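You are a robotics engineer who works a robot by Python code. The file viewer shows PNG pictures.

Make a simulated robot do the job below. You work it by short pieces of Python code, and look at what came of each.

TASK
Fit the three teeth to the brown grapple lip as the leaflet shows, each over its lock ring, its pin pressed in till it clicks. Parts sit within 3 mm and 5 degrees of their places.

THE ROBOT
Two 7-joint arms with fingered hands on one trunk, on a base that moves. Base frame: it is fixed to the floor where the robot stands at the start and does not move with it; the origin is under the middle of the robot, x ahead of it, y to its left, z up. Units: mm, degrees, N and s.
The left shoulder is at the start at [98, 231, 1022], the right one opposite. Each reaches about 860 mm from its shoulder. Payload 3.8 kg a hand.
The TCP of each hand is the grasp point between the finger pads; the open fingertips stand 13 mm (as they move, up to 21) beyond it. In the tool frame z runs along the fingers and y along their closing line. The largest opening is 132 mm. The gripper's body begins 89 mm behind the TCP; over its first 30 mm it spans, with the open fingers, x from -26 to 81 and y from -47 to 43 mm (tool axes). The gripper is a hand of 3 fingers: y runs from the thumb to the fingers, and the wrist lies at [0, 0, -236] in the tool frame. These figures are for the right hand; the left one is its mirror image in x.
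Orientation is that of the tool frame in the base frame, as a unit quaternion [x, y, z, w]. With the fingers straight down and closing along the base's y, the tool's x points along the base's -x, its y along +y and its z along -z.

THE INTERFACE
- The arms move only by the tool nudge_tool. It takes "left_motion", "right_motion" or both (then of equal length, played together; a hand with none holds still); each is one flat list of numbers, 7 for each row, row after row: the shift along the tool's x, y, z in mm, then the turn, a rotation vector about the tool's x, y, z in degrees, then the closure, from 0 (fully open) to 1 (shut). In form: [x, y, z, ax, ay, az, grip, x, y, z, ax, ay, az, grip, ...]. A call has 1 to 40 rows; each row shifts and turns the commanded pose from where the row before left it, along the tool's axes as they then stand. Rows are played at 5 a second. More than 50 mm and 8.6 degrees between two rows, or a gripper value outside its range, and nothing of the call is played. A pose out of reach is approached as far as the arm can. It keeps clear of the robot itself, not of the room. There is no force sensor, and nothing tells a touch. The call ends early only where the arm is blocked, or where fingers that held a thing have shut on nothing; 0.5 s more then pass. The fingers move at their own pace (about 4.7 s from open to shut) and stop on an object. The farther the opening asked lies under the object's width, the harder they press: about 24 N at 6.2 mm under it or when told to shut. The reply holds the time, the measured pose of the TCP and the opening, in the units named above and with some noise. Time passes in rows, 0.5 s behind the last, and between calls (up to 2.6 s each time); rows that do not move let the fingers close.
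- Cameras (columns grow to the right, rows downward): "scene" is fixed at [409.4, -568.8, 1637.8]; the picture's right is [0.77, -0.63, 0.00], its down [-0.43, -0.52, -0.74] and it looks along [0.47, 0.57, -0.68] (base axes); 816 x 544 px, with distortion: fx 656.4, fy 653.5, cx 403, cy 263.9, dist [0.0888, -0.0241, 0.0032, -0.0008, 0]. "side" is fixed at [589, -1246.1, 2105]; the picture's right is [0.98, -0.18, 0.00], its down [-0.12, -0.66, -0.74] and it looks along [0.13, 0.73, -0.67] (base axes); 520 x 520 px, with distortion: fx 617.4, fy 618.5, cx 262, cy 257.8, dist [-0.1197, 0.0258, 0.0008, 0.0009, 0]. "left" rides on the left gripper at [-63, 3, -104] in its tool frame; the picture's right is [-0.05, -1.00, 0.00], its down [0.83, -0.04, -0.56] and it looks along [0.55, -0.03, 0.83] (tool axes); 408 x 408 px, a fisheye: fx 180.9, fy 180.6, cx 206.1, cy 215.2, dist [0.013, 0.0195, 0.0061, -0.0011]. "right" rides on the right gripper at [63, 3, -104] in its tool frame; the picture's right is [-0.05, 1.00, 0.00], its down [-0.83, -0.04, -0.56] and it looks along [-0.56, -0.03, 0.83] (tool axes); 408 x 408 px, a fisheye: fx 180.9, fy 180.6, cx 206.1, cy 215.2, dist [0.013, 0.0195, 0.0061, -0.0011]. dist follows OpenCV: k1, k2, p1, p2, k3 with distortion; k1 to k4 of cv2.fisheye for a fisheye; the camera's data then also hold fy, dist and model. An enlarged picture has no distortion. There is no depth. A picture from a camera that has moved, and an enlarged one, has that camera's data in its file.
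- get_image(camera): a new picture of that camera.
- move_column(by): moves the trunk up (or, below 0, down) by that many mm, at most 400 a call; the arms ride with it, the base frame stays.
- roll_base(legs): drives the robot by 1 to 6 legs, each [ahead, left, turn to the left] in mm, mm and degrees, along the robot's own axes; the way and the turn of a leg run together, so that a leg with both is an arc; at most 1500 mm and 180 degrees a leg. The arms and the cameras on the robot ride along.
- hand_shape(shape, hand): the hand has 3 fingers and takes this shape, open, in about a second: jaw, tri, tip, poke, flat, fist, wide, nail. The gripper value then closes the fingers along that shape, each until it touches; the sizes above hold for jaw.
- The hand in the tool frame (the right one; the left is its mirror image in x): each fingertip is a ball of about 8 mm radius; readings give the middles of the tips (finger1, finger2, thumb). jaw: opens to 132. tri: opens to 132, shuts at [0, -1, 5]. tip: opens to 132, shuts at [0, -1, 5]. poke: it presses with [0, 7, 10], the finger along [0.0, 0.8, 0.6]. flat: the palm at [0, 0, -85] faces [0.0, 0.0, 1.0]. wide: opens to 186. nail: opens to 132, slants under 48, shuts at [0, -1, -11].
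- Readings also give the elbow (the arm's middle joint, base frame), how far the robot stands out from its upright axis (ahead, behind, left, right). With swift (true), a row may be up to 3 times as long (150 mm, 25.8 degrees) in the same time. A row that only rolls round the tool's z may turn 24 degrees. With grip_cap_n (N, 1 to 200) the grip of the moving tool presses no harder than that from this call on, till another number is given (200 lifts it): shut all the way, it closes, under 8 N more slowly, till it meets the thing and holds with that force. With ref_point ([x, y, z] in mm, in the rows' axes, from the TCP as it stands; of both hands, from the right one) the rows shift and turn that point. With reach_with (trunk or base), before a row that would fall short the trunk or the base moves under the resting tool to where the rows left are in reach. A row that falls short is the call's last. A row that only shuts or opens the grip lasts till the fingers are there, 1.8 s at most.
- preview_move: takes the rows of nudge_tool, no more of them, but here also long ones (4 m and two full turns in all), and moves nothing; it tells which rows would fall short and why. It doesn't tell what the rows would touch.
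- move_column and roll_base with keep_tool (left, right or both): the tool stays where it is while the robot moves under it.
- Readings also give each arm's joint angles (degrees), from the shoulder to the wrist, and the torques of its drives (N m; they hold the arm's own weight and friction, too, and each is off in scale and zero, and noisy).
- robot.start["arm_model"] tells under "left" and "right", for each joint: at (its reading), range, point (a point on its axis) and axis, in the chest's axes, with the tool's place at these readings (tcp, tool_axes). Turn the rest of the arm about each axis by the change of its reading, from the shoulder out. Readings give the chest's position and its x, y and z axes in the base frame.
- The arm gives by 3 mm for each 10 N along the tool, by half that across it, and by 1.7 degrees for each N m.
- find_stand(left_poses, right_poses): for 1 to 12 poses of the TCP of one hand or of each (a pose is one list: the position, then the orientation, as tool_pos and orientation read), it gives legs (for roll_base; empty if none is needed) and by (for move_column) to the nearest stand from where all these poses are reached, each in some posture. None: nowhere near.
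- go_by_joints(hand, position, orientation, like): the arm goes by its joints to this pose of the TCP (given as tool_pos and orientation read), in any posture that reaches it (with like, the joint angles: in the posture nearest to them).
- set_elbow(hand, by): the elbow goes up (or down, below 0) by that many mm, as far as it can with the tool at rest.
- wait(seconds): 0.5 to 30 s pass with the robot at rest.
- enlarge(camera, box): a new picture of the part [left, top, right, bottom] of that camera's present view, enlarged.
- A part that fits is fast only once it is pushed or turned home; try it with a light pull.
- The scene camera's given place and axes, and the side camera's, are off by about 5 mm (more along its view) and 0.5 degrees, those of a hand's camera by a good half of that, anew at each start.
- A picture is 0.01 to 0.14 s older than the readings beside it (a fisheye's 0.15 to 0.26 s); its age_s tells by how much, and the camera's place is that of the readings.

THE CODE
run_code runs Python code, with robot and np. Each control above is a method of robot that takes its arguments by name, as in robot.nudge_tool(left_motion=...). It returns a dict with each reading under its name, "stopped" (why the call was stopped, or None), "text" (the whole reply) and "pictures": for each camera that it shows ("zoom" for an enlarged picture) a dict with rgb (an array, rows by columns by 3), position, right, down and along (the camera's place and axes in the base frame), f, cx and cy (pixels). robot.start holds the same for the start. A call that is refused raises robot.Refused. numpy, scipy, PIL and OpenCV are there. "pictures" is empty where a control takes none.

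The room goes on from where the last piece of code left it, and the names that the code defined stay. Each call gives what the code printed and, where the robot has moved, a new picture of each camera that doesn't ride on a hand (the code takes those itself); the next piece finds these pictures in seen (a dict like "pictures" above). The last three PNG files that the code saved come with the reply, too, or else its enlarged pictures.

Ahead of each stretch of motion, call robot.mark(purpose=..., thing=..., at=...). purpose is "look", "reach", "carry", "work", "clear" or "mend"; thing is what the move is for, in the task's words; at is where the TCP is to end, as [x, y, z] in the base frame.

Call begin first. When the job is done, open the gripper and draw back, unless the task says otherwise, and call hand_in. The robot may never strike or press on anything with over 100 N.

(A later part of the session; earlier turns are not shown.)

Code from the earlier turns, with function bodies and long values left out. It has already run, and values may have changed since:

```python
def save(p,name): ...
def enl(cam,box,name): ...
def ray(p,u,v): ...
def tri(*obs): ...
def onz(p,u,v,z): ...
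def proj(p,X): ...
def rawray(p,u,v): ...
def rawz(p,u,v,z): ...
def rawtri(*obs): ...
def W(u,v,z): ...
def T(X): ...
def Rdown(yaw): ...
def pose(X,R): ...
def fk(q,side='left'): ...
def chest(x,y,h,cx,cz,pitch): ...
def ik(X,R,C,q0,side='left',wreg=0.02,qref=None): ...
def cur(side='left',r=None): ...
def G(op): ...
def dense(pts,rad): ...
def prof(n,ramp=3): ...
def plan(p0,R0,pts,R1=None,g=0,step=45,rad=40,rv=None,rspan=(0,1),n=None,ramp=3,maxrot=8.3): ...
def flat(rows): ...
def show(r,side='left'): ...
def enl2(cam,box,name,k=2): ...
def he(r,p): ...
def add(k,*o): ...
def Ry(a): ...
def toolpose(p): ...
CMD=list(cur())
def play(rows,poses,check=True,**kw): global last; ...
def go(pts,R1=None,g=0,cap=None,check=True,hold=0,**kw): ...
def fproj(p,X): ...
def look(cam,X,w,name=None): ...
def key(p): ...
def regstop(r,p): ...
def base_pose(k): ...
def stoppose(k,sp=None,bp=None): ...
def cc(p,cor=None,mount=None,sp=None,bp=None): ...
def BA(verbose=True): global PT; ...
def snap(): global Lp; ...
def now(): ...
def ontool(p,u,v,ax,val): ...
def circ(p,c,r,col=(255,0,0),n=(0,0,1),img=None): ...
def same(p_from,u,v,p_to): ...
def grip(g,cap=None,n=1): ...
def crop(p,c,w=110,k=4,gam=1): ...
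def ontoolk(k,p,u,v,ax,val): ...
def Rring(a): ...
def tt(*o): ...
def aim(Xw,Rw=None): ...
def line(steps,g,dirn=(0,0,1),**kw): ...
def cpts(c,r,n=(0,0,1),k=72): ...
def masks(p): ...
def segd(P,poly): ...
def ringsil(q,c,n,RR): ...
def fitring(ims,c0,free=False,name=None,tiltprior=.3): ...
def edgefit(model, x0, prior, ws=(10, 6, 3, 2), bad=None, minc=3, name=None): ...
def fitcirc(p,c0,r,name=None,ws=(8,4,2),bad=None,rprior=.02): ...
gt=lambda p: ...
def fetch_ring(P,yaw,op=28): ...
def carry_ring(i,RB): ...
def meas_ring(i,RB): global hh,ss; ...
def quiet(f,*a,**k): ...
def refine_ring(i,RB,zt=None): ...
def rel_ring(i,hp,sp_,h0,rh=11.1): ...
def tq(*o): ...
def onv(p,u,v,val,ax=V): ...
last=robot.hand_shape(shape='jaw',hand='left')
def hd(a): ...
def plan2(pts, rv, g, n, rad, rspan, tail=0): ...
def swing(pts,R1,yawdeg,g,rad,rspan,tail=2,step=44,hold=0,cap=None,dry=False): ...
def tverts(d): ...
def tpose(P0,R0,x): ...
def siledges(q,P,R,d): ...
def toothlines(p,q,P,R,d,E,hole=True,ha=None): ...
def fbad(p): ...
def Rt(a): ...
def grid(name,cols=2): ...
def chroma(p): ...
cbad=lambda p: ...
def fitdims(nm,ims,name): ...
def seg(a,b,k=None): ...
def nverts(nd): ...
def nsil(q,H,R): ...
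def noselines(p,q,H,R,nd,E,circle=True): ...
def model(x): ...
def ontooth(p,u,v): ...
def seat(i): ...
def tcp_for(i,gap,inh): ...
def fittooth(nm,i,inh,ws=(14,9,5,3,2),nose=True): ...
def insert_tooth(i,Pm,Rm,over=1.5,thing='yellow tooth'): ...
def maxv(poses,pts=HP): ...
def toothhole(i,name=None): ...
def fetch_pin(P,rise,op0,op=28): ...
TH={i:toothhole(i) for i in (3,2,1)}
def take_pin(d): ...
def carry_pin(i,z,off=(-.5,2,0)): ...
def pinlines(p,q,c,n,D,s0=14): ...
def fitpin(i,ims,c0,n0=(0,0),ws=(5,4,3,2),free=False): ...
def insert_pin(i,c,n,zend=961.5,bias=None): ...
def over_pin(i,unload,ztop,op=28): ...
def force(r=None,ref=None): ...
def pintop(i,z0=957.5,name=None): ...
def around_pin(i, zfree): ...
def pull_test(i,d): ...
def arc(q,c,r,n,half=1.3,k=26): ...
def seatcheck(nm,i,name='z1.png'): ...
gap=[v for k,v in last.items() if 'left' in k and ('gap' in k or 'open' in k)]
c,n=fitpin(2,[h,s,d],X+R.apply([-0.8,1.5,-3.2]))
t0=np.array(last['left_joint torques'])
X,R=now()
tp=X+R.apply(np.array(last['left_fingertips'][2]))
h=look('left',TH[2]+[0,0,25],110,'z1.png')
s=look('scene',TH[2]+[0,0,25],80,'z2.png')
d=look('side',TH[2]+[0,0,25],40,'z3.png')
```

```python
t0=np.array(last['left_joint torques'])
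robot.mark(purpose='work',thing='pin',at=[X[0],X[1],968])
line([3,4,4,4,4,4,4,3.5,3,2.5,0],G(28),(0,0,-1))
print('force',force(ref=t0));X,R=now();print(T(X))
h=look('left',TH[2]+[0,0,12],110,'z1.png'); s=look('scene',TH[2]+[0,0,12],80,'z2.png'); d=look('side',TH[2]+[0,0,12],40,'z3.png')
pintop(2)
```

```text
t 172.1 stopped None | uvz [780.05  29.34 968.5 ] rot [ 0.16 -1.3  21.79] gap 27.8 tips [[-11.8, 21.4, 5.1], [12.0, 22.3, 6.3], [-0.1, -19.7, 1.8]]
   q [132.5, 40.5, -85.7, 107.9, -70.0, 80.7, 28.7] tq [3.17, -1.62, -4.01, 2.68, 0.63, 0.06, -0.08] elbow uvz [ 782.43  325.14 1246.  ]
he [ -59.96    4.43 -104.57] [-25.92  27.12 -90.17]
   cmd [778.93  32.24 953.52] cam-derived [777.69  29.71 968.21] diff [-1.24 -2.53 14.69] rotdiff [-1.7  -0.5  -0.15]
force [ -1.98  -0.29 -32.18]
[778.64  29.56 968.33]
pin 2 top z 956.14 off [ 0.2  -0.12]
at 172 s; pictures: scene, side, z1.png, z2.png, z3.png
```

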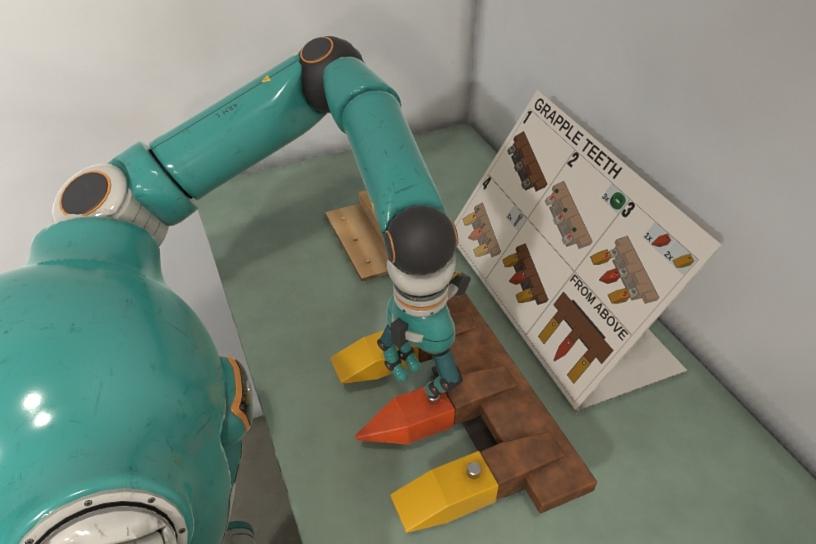

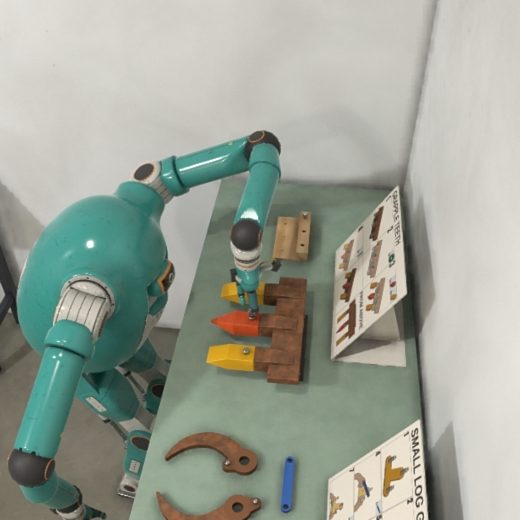

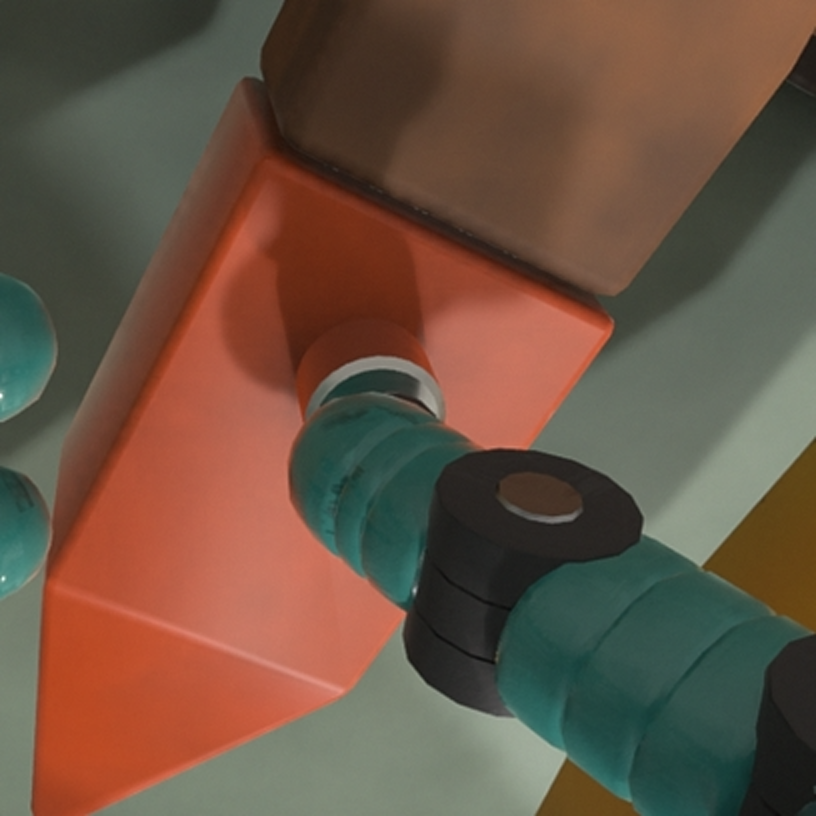

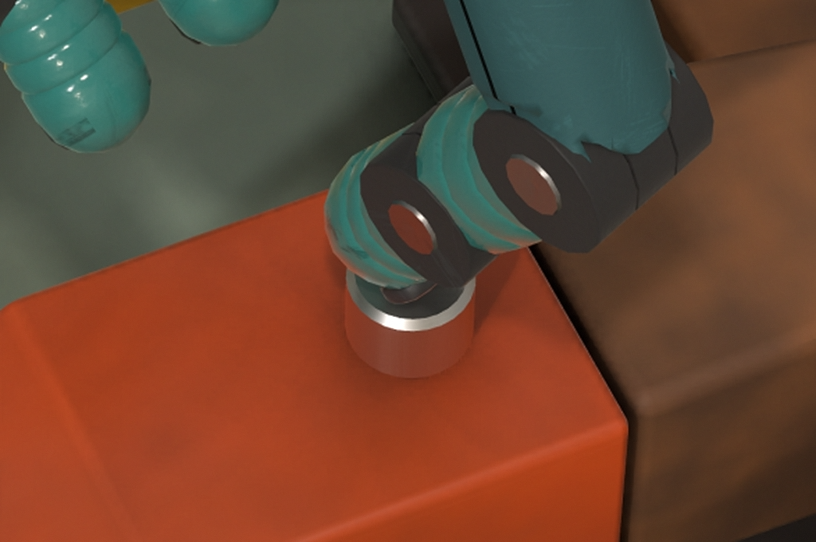

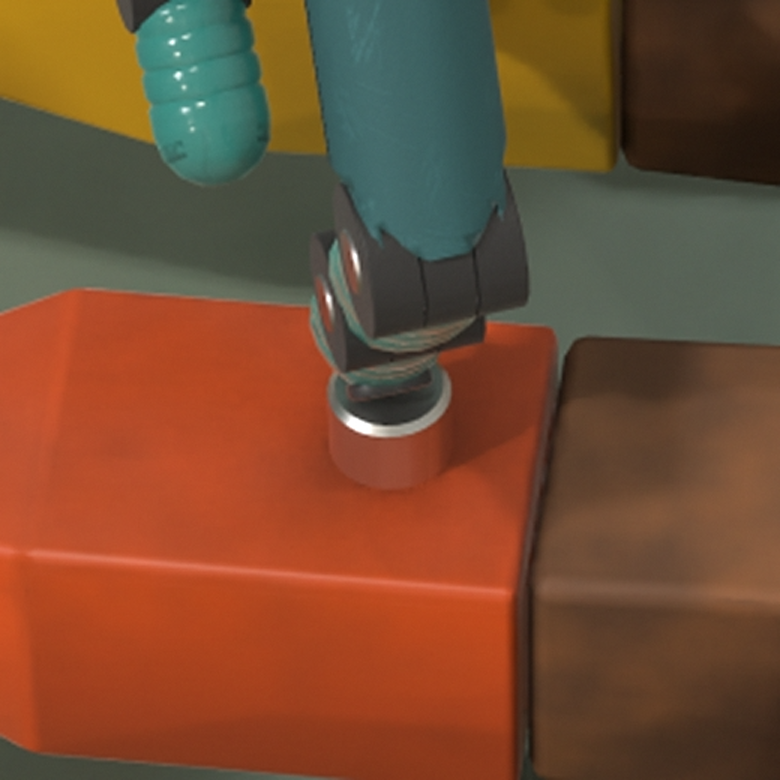

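```python
OFF=W(0.7,0.0,0)-Ry(22).apply([0,0.8,0])
around_pin(2,0.3)
X,R=now();h=look('left',TH[2]+[0,0,8],110,'z1.png'); s=look('scene',TH[2]+[0,0,12],80,'z2.png')
P=np.array([TH[2][0],TH[2][1],956.15])
a,r=quiet(fitcirc,h,P,6.95,None,ws=(14,8,4,2));print(T(X),'pin in tool',R.inv().apply(a-X),R.inv().apply(P-X),r)
```

```text
t 173.9 stopped None | uvz [787.86   7.76 960.6 ] rot [ 0.18 -0.38 21.9 ] gap 28.1 tips [[-11.8, 21.4, 5.1], [12.0, 22.3, 6.3], [-0.6, -22.3, 3.6]]
   q [131.4, 36.7, -85.7, 102.9, -70.4, 80.6, 27.2] tq [14.89, 5.01, 5.02, -1.17, -0.01, -0.09, -0.01] elbow uvz [ 785.03  300.37 1236.  ]
he [ -62.75    2.74 -103.1 ] [-25.94  27.41 -89.87]
   cmd [788.94   7.18 960.6 ] cam-derived [788.42   7.27 959.15] diff [-0.52  0.09 -1.45] rotdiff [ 0.16 -0.22 -0.22]
[788.2    7.47 959.73] pin in tool [-2.02  2.47  3.59] [-0.51  2.32  3.58] 6.88941602801817
at 174 s; pictures: scene, side, z1.png, z2.png
```

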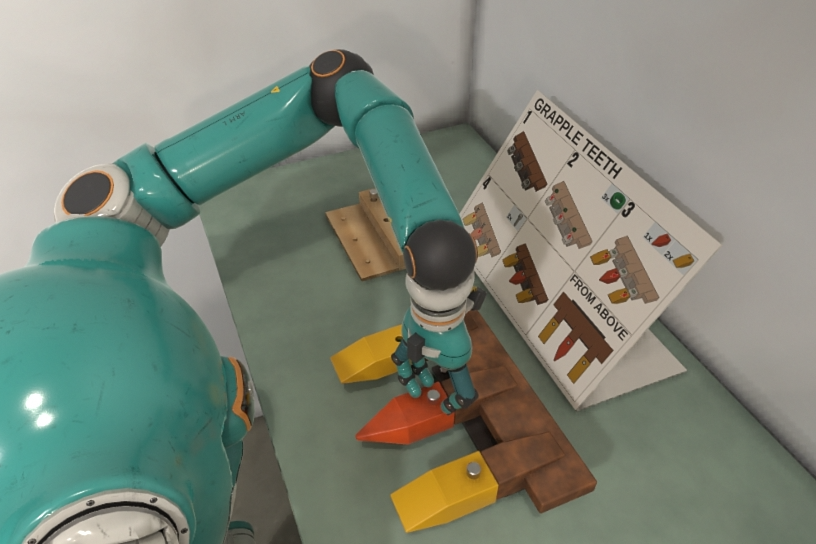

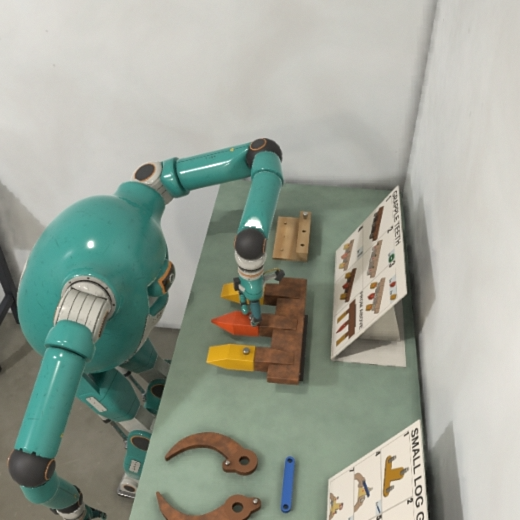

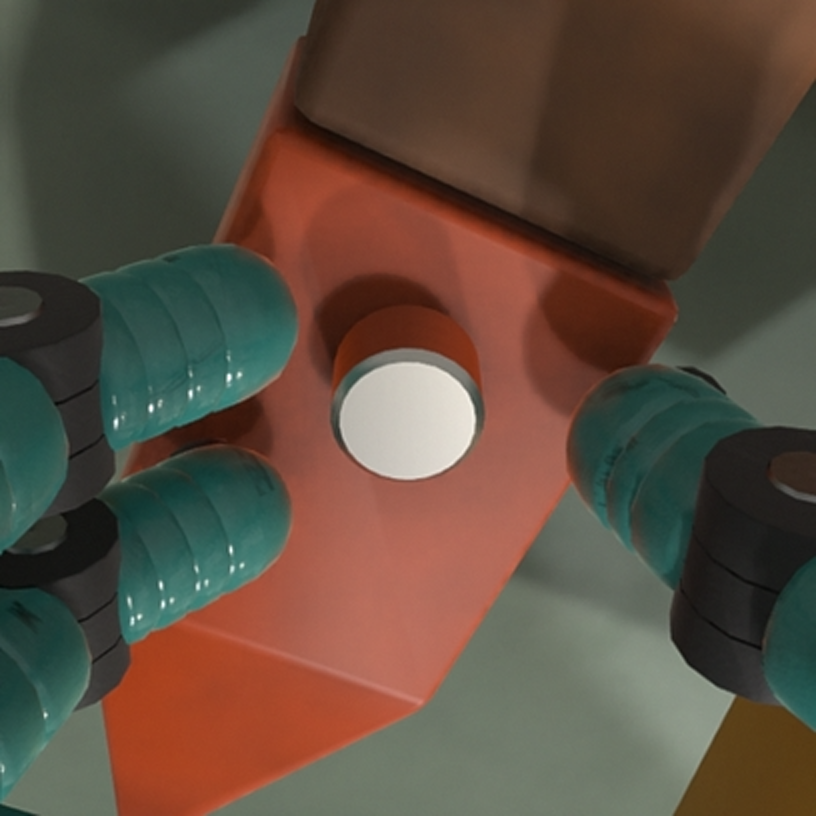

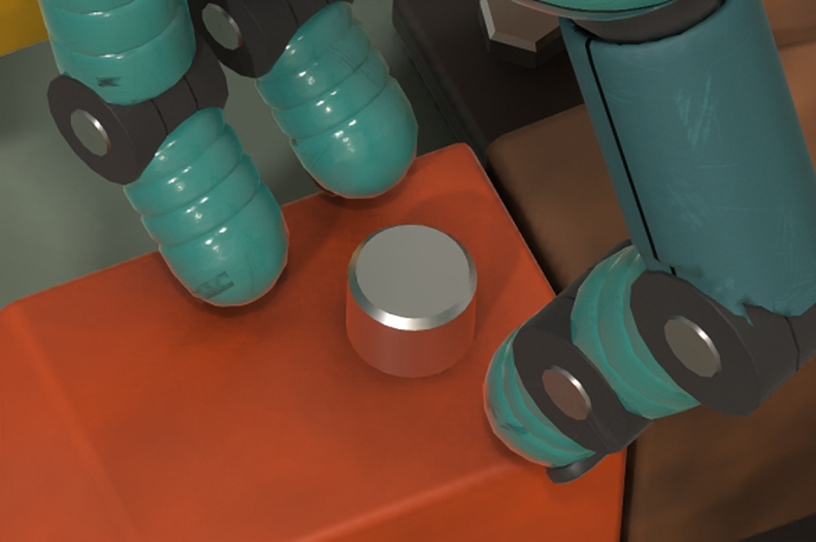

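```python
pintop(2)
pull_test(2,W(0,0,0))
X,R=now();print(T(X))
h=look('left',TH[2]+[0,0,8],110,'z1.png'); s=look('scene',TH[2]+[0,0,12],80,'z2.png')
b,r=quiet(fitcirc,s,P,6.95,None,ws=(8,4,2));print(T(b-P),r)
```

```text
pin 2 top z 956.06 off [ 0.47 -0.08]
t 176.2 stopped None | uvz [788.06   7.09 963.2 ] rot [ 0.06 -0.36 21.9 ] gap 4.7 tips [[-11.6, 8.3, 5.1], [11.4, 3.4, 2.8], [-0.1, -5.9, 0.6]]
   q [131.7, 36.8, -85.4, 102.7, -70.2, 80.9, 27.0] tq [14.83, 4.54, 4.68, -1.39, -0.01, -0.14, -0.05] elbow uvz [ 785.18  302.7  1239.4 ]
he [ -62.07    2.8  -104.62] [-25.95  27.26 -89.9 ]
   cmd [788.94   7.18 963.6 ] cam-derived [788.04   6.63 963.16] diff [-0.9  -0.55 -0.44] rotdiff [ 0.15 -0.31 -0.23]
pull force [ 0.32 -0.82 -1.08]
[788.05   6.82 963.18]
[-1.07 -1.36  0.  ] 6.949875412734859
at 176 s; pictures: scene, side, z1.png, z2.png
```

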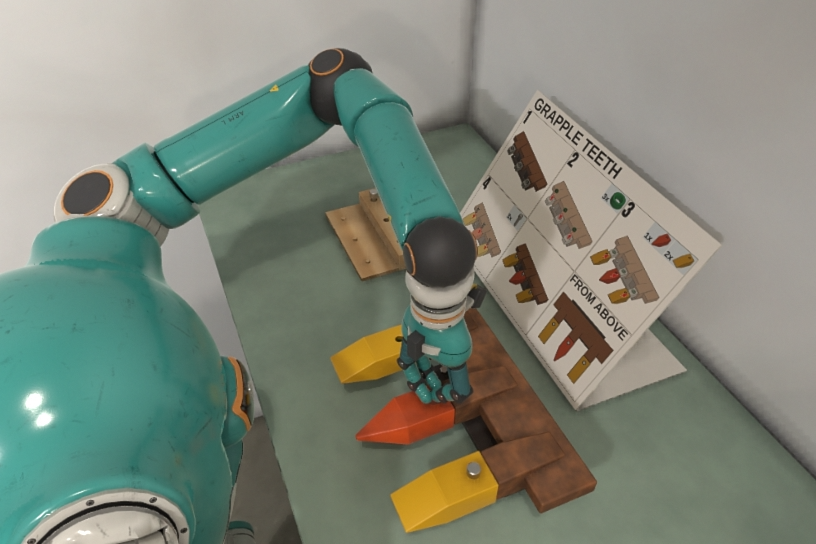

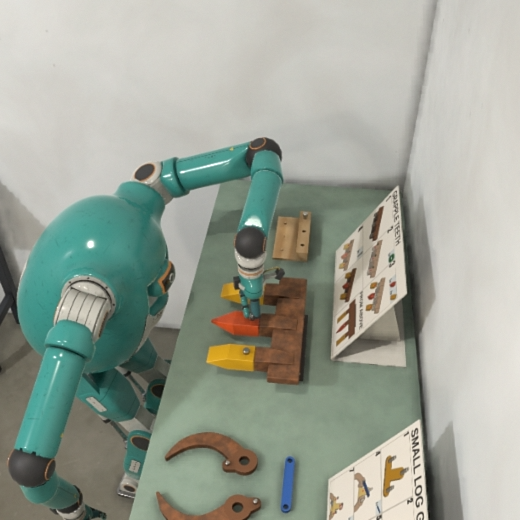

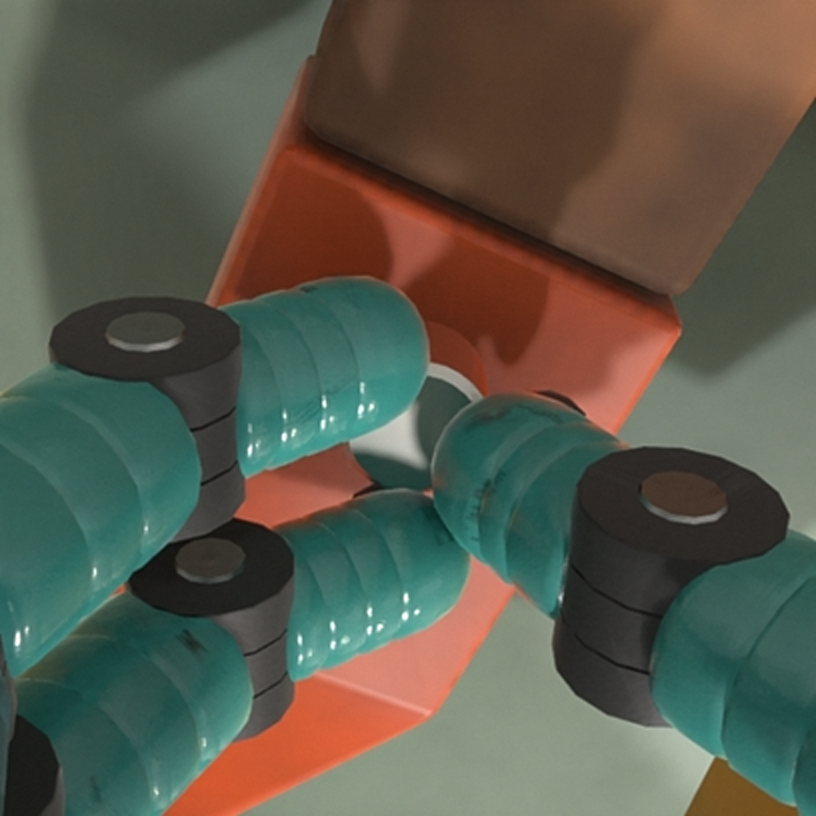

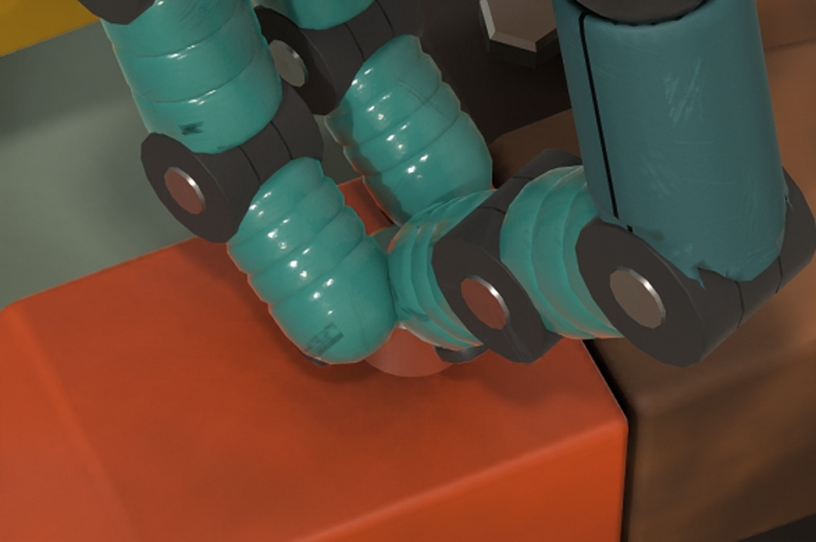

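```python
fetch_pin(PT['pin1']+W(0,0.3,-1.0),55,28)
X,R=now();print(T(X))
pintop(2)
h=look('left',PT['pin1']+[0,0,-6],110,'z1.png');s=look('scene',PT['pin1']+[0,0,-6],80,'z2.png');s2=look('scene',TH[2]+[0,0,8],60,'z3.png')
a,r=quiet(fitcirc,h,PT['pin1'],6.95,None,ws=(14,8,4,2));print(T(a),r,'in tool',R.inv().apply(a-X))
```

```text
rows 21
t 180.6 stopped None | uvz [899.35 501.32 903.6 ] rot [ 0.31 -0.28 21.67] gap 27.6 tips [[-12.3, 21.5, 5.1], [11.9, 21.8, 5.8], [0.4, -23.0, 4.0]]
   q [105.9, 98.2, -88.8, 96.9, -77.0, 79.2, -44.0] tq [9.84, 4.62, 5.21, -0.68, 0.03, -0.07, 0.0] elbow uvz [ 618.64  591.22 1188.7 ]
he [ -60.88    4.68 -105.62] [-25.76  27.44 -90.1 ]
   cmd [898.17 502.35 904.  ] cam-derived [897.82 501.64 904.52] diff [-0.35 -0.71  0.52] rotdiff [ 0.21 -0.23 -0.2 ]
[898.43 501.51 904.15]
pin 2 top z 956.19 off [ 0.42 -0.01]
[897.83 504.05 905.  ] 6.996428290834904 in tool [-0.39  2.58 -0.84]
at 181 s; pictures: scene, side, z1.png, z2.png, z3.png
```

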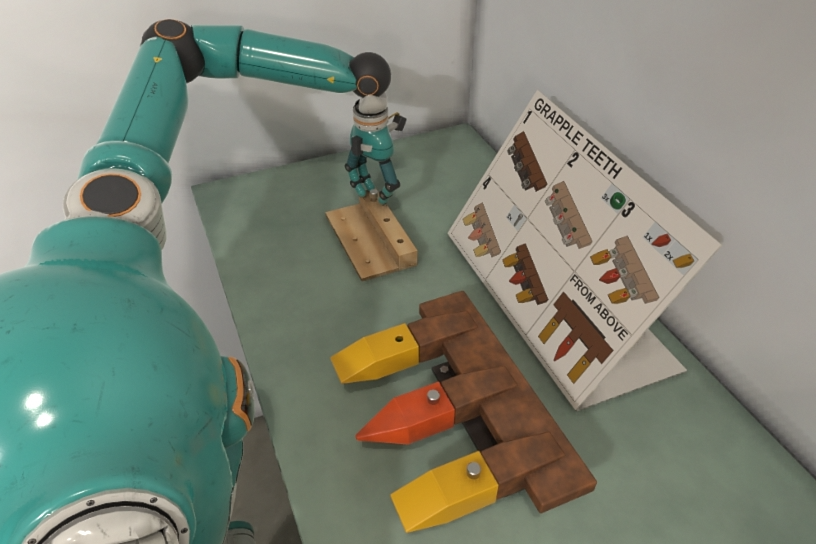

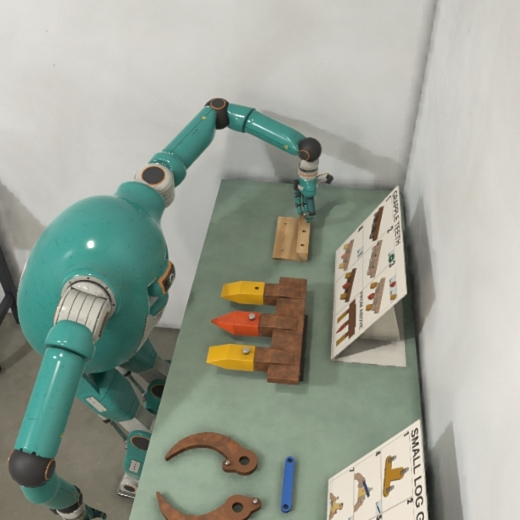

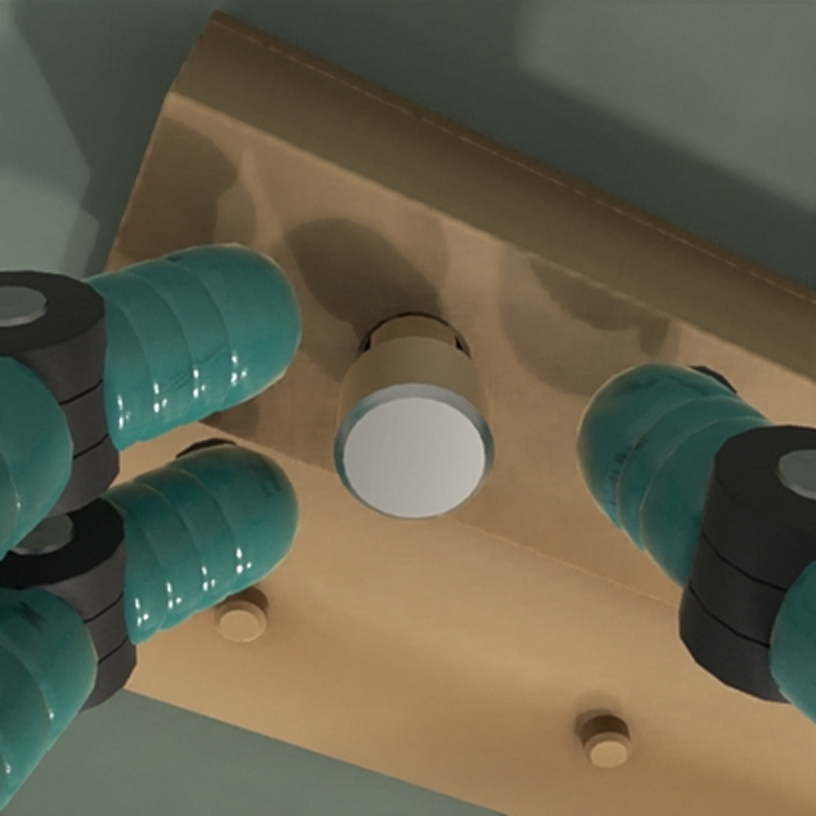

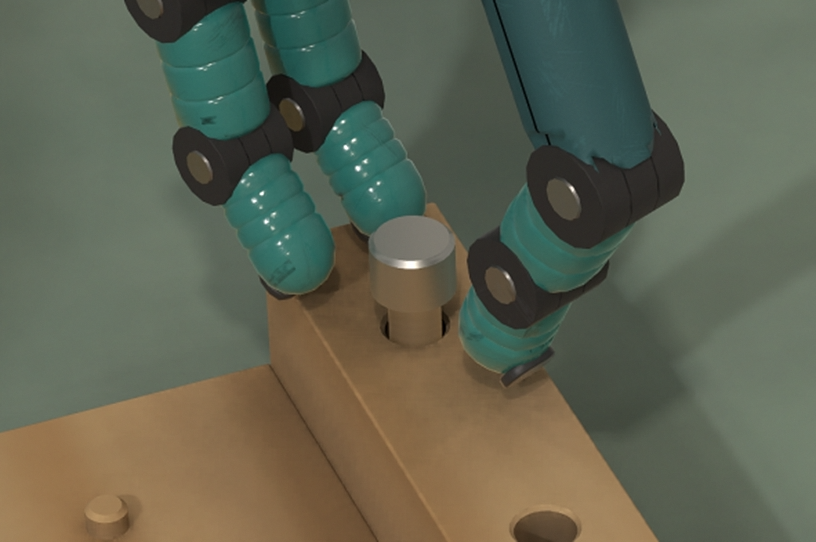

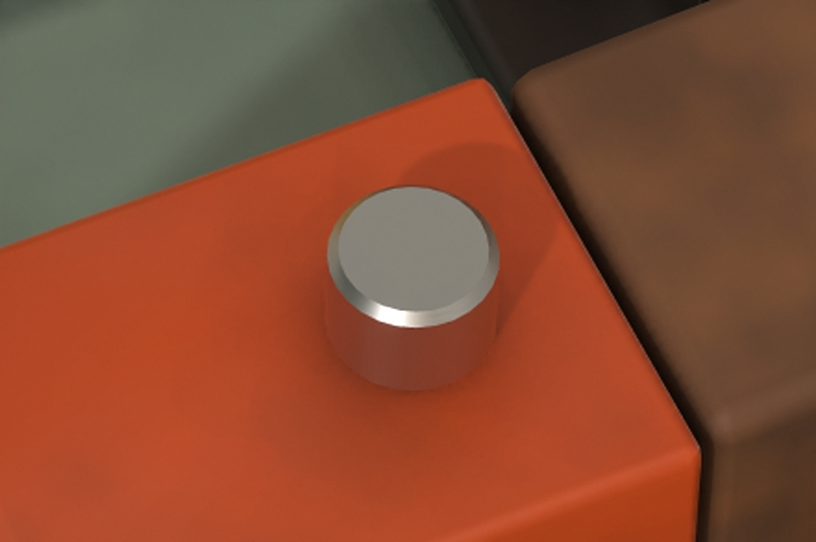

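```python
grip(1,12)
gap=[v for k,v in last.items() if 'left' in k and ('gap' in k or 'open' in k)];print(gap)
assert 4<gap[0]<12
carry_pin(1,1004,off=np.array([-.5,2,0])-Ry(22).inv().apply(W(0.3,1.2,0)))
X,R=now(); h=look('left',X+[0,0,-30],130,'z2.png'); s=look('scene',X+[0,0,-30],110,'z3.png'); d=look('side',X+[0,0,-30],46)
c,n=fitpin(1,[h,s,d],X+R.apply([-0.6,2.4,-2.8]),(0,0.02))
```

```text
t 182.1 stopped None | uvz [899.29 501.51 903.8 ] rot [ 0.18 -0.38 21.79] gap 6.4 tips [[-12.2, 11.1, 5.0], [11.6, 9.2, 5.4], [-0.5, -11.3, 3.4]]
   q [105.9, 98.3, -88.8, 96.9, -77.0, 79.2, -44.0] tq [9.62, 3.75, 5.57, -0.84, 0.06, -0.04, -0.03] elbow uvz [ 618.64  591.22 1188.7 ]
he [ -61.1     4.44 -105.51] [-25.92  27.42 -90.05]
   cmd [898.17 502.35 904.  ] cam-derived [897.81 501.86 904.7 ] diff [-0.36 -0.48  0.7 ] rotdiff [ 0.2  -0.24 -0.16]
[6.4]
t 186.2 stopped None | uvz [ 788.05  118.   1004.7 ] rot [ 0.1  -0.13 21.79] gap 6.3 tips [[-12.2, 11.1, 5.0], [11.6, 9.2, 5.4], [-0.1, -12.1, 4.2]]
   q [132.2, 57.7, -82.7, 116.5, -65.9, 85.1, 21.3] tq [13.52, 3.08, 4.98, -1.71, 0.08, -0.04, -0.09] elbow uvz [ 757.23  414.67 1256.7 ]
he [ -61.75    3.94 -106.46] [-25.97  27.3  -90.01]
   cmd [ 788.97  118.49 1004.  ] cam-derived [ 787.33  118.38 1006.49] diff [-1.65 -0.12  2.49] rotdiff [ 0.16 -0.05 -0.24]
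edgefit n 165 med 0.29
tip-hole [-0.39 -1.09 14.67] top-hole [-0.68  0.64 63.97] lean uv [-0.33  2.01] dims [49.33  2.3   3.57  4.87  6.95] cam [0.65 0.34 0.  ] 2.5145000873307857 top in tool [-1.19  2.71 -2.31]
at 186 s; pictures: scene, side, z2.png, z3.png, z1.png
```

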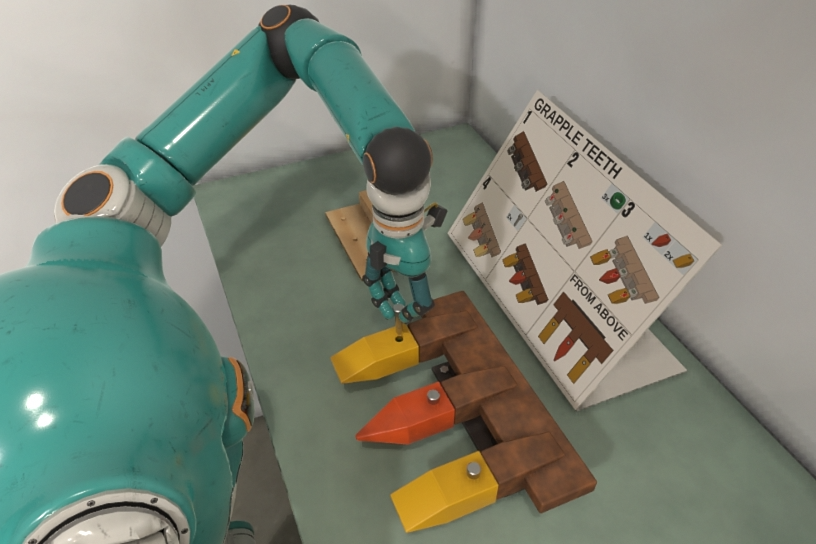

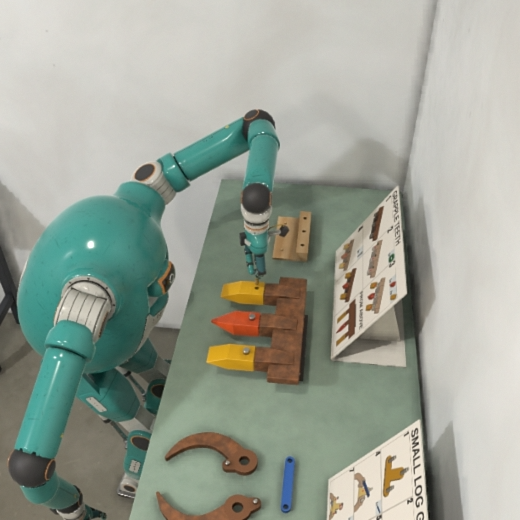

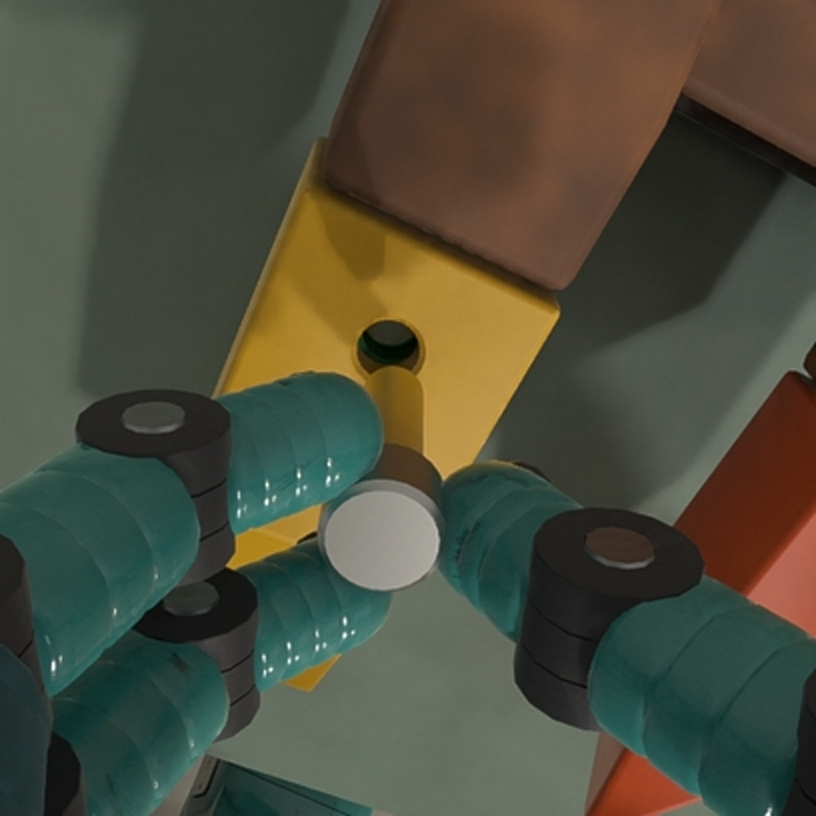

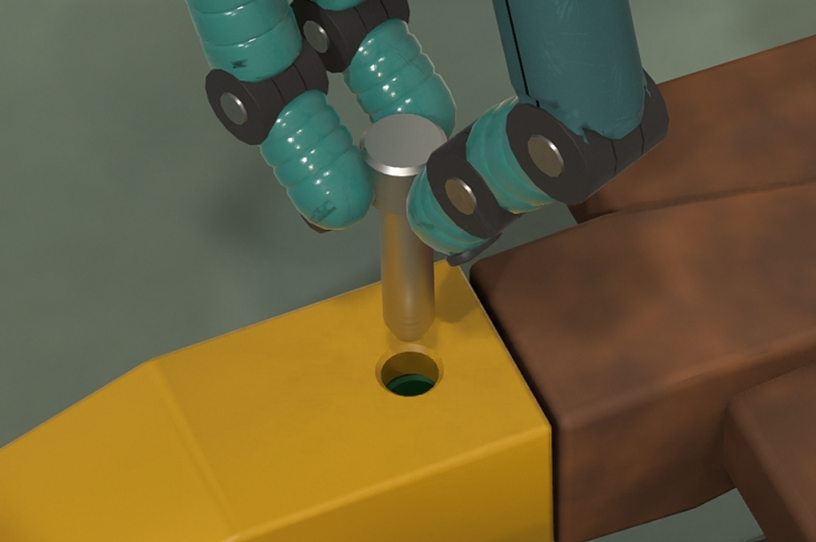

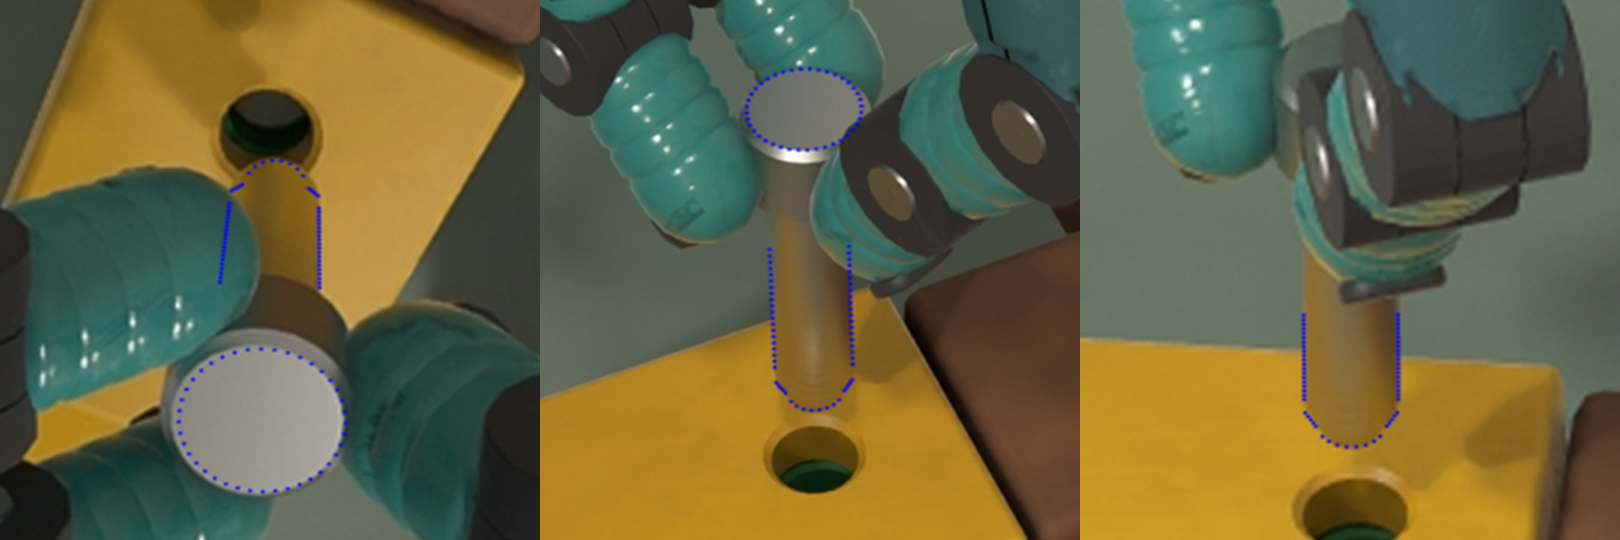

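```python
c,n=fitpin(1,[h,s,d],c+W(0.5,0.2,-1.0),(n[0],n[1]),ws=(7,5,4,3,2))
c,n=fitpin(1,[h,s,d],c,(n[0],n[1]),ws=(5,4,3,2))
```

```text
edgefit n 165 med 0.3
tip-hole [-0.4  -1.09 14.65] top-hole [-0.66  0.65 63.95] lean uv [-0.31  2.02] dims [49.33  2.3   3.57  4.87  6.95] cam [0.65 0.34 0.  ] 2.4089063853474393 top in tool [-1.21  2.72 -2.3 ]
edgefit n 163 med 0.28
tip-hole [-0.4  -1.09 14.66] top-hole [-0.66  0.64 63.97] lean uv [-0.3   2.01] dims [49.33  2.3   3.57  4.87  6.95] cam [0.65 0.34 0.  ] 2.3988927367923187 top in tool [-1.2   2.7  -2.31]
at 186 s; pictures: z1.png
```

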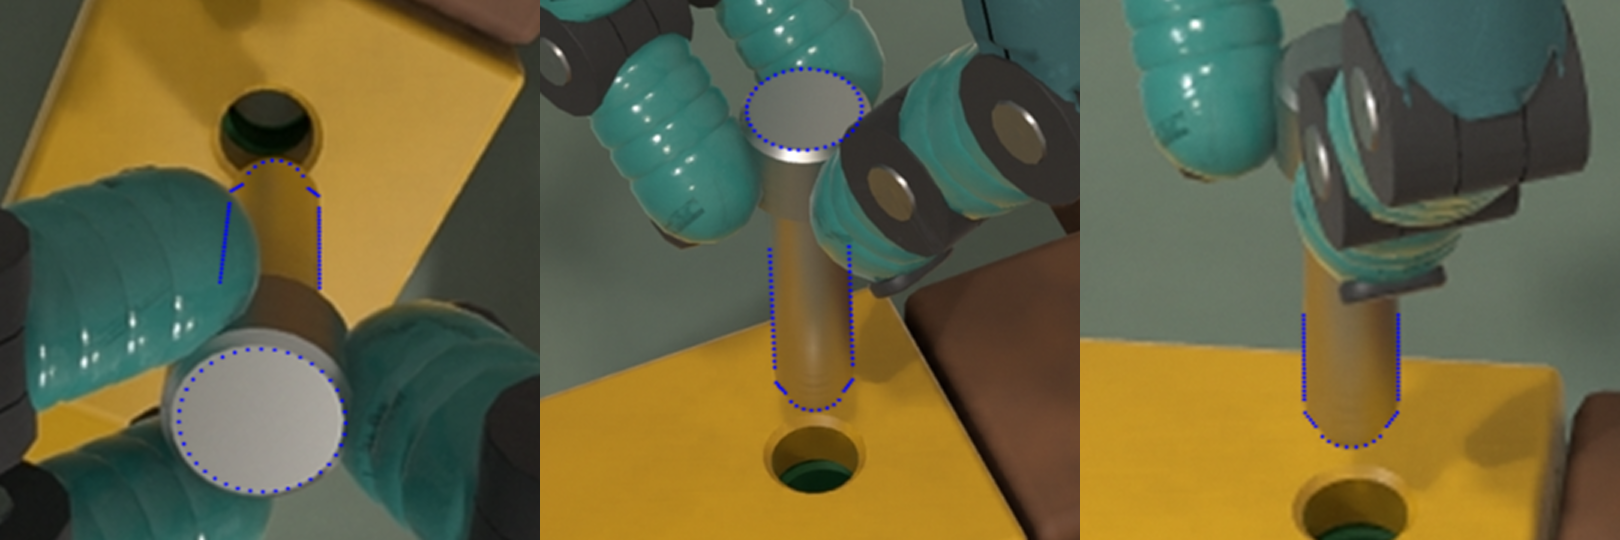

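```python
h=look('left',X+[0,0,-30],130); s=look('scene',X+[0,0,-30],110); d=look('side',X+[0,0,-30],46)
c,n=fitpin(1,[h,s,d],c,(n[0],n[1]),ws=(6,4,3,2))
```

```text
edgefit n 167 med 0.29
tip-hole [-0.4  -1.11 14.65] top-hole [-0.65  0.67 63.95] lean uv [-0.3   2.07] dims [49.33  2.3   3.57  4.87  6.95] cam [0.65 0.34 0.  ] 2.3669278727933563 top in tool [-1.22  2.73 -2.29]
at 186 s; pictures: z1.png
```

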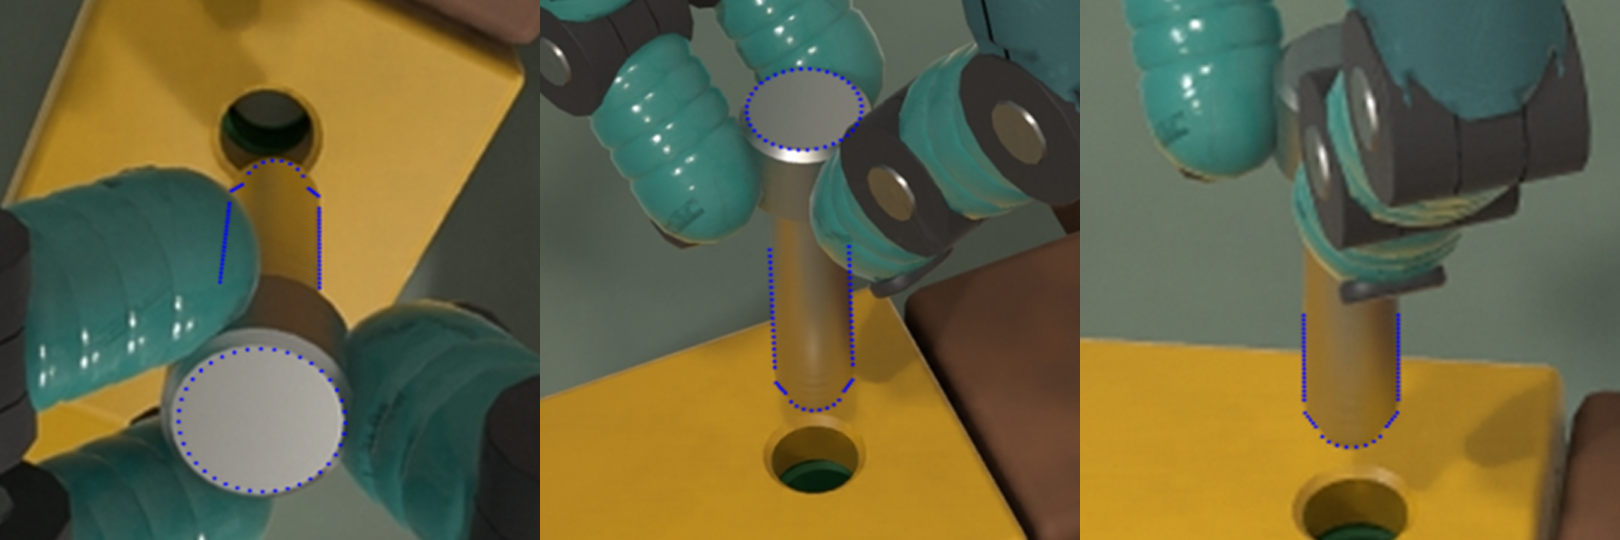

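```python
t0=np.array(last['left_joint torques'])
insert_pin(1,c+W(0.25,0,0),n,zend=966)
print('force',force(ref=t0))
X,R=now();print(T(X))
h=look('left',X+[0,0,-15],110,'z1.png'); s=look('scene',X+[0,0,-15],80,'z2.png'); d=look('side',X+[0,0,-15],40,'z3.png')
```

```text
t 188.9 stopped None | uvz [787.73 118.01 969.3 ] rot [ 1.94 -1.09 21.78] gap 6.9 tips [[-12.0, 10.7, 4.4], [13.1, 8.4, 5.3], [0.1, -11.0, 3.6]]
   q [129.2, 55.0, -85.1, 117.5, -70.3, 83.4, 23.6] tq [10.4, 1.53, 1.94, -0.52, 0.25, 0.14, -0.06] elbow uvz [ 769.9   405.26 1237.5 ]
he [ -62.93    2.83 -104.09] [-25.85  27.21 -90.11]
   cmd [789.62 117.63 964.23] cam-derived [788.78 117.86 968.57] diff [-0.84  0.22  4.34] rotdiff [ 0.09 -0.47 -0.16]
force [-0.86  0.39 -9.67]
[788.36 117.92 968.86]
at 189 s; pictures: scene, side, z1.png, z2.png, z3.png
```

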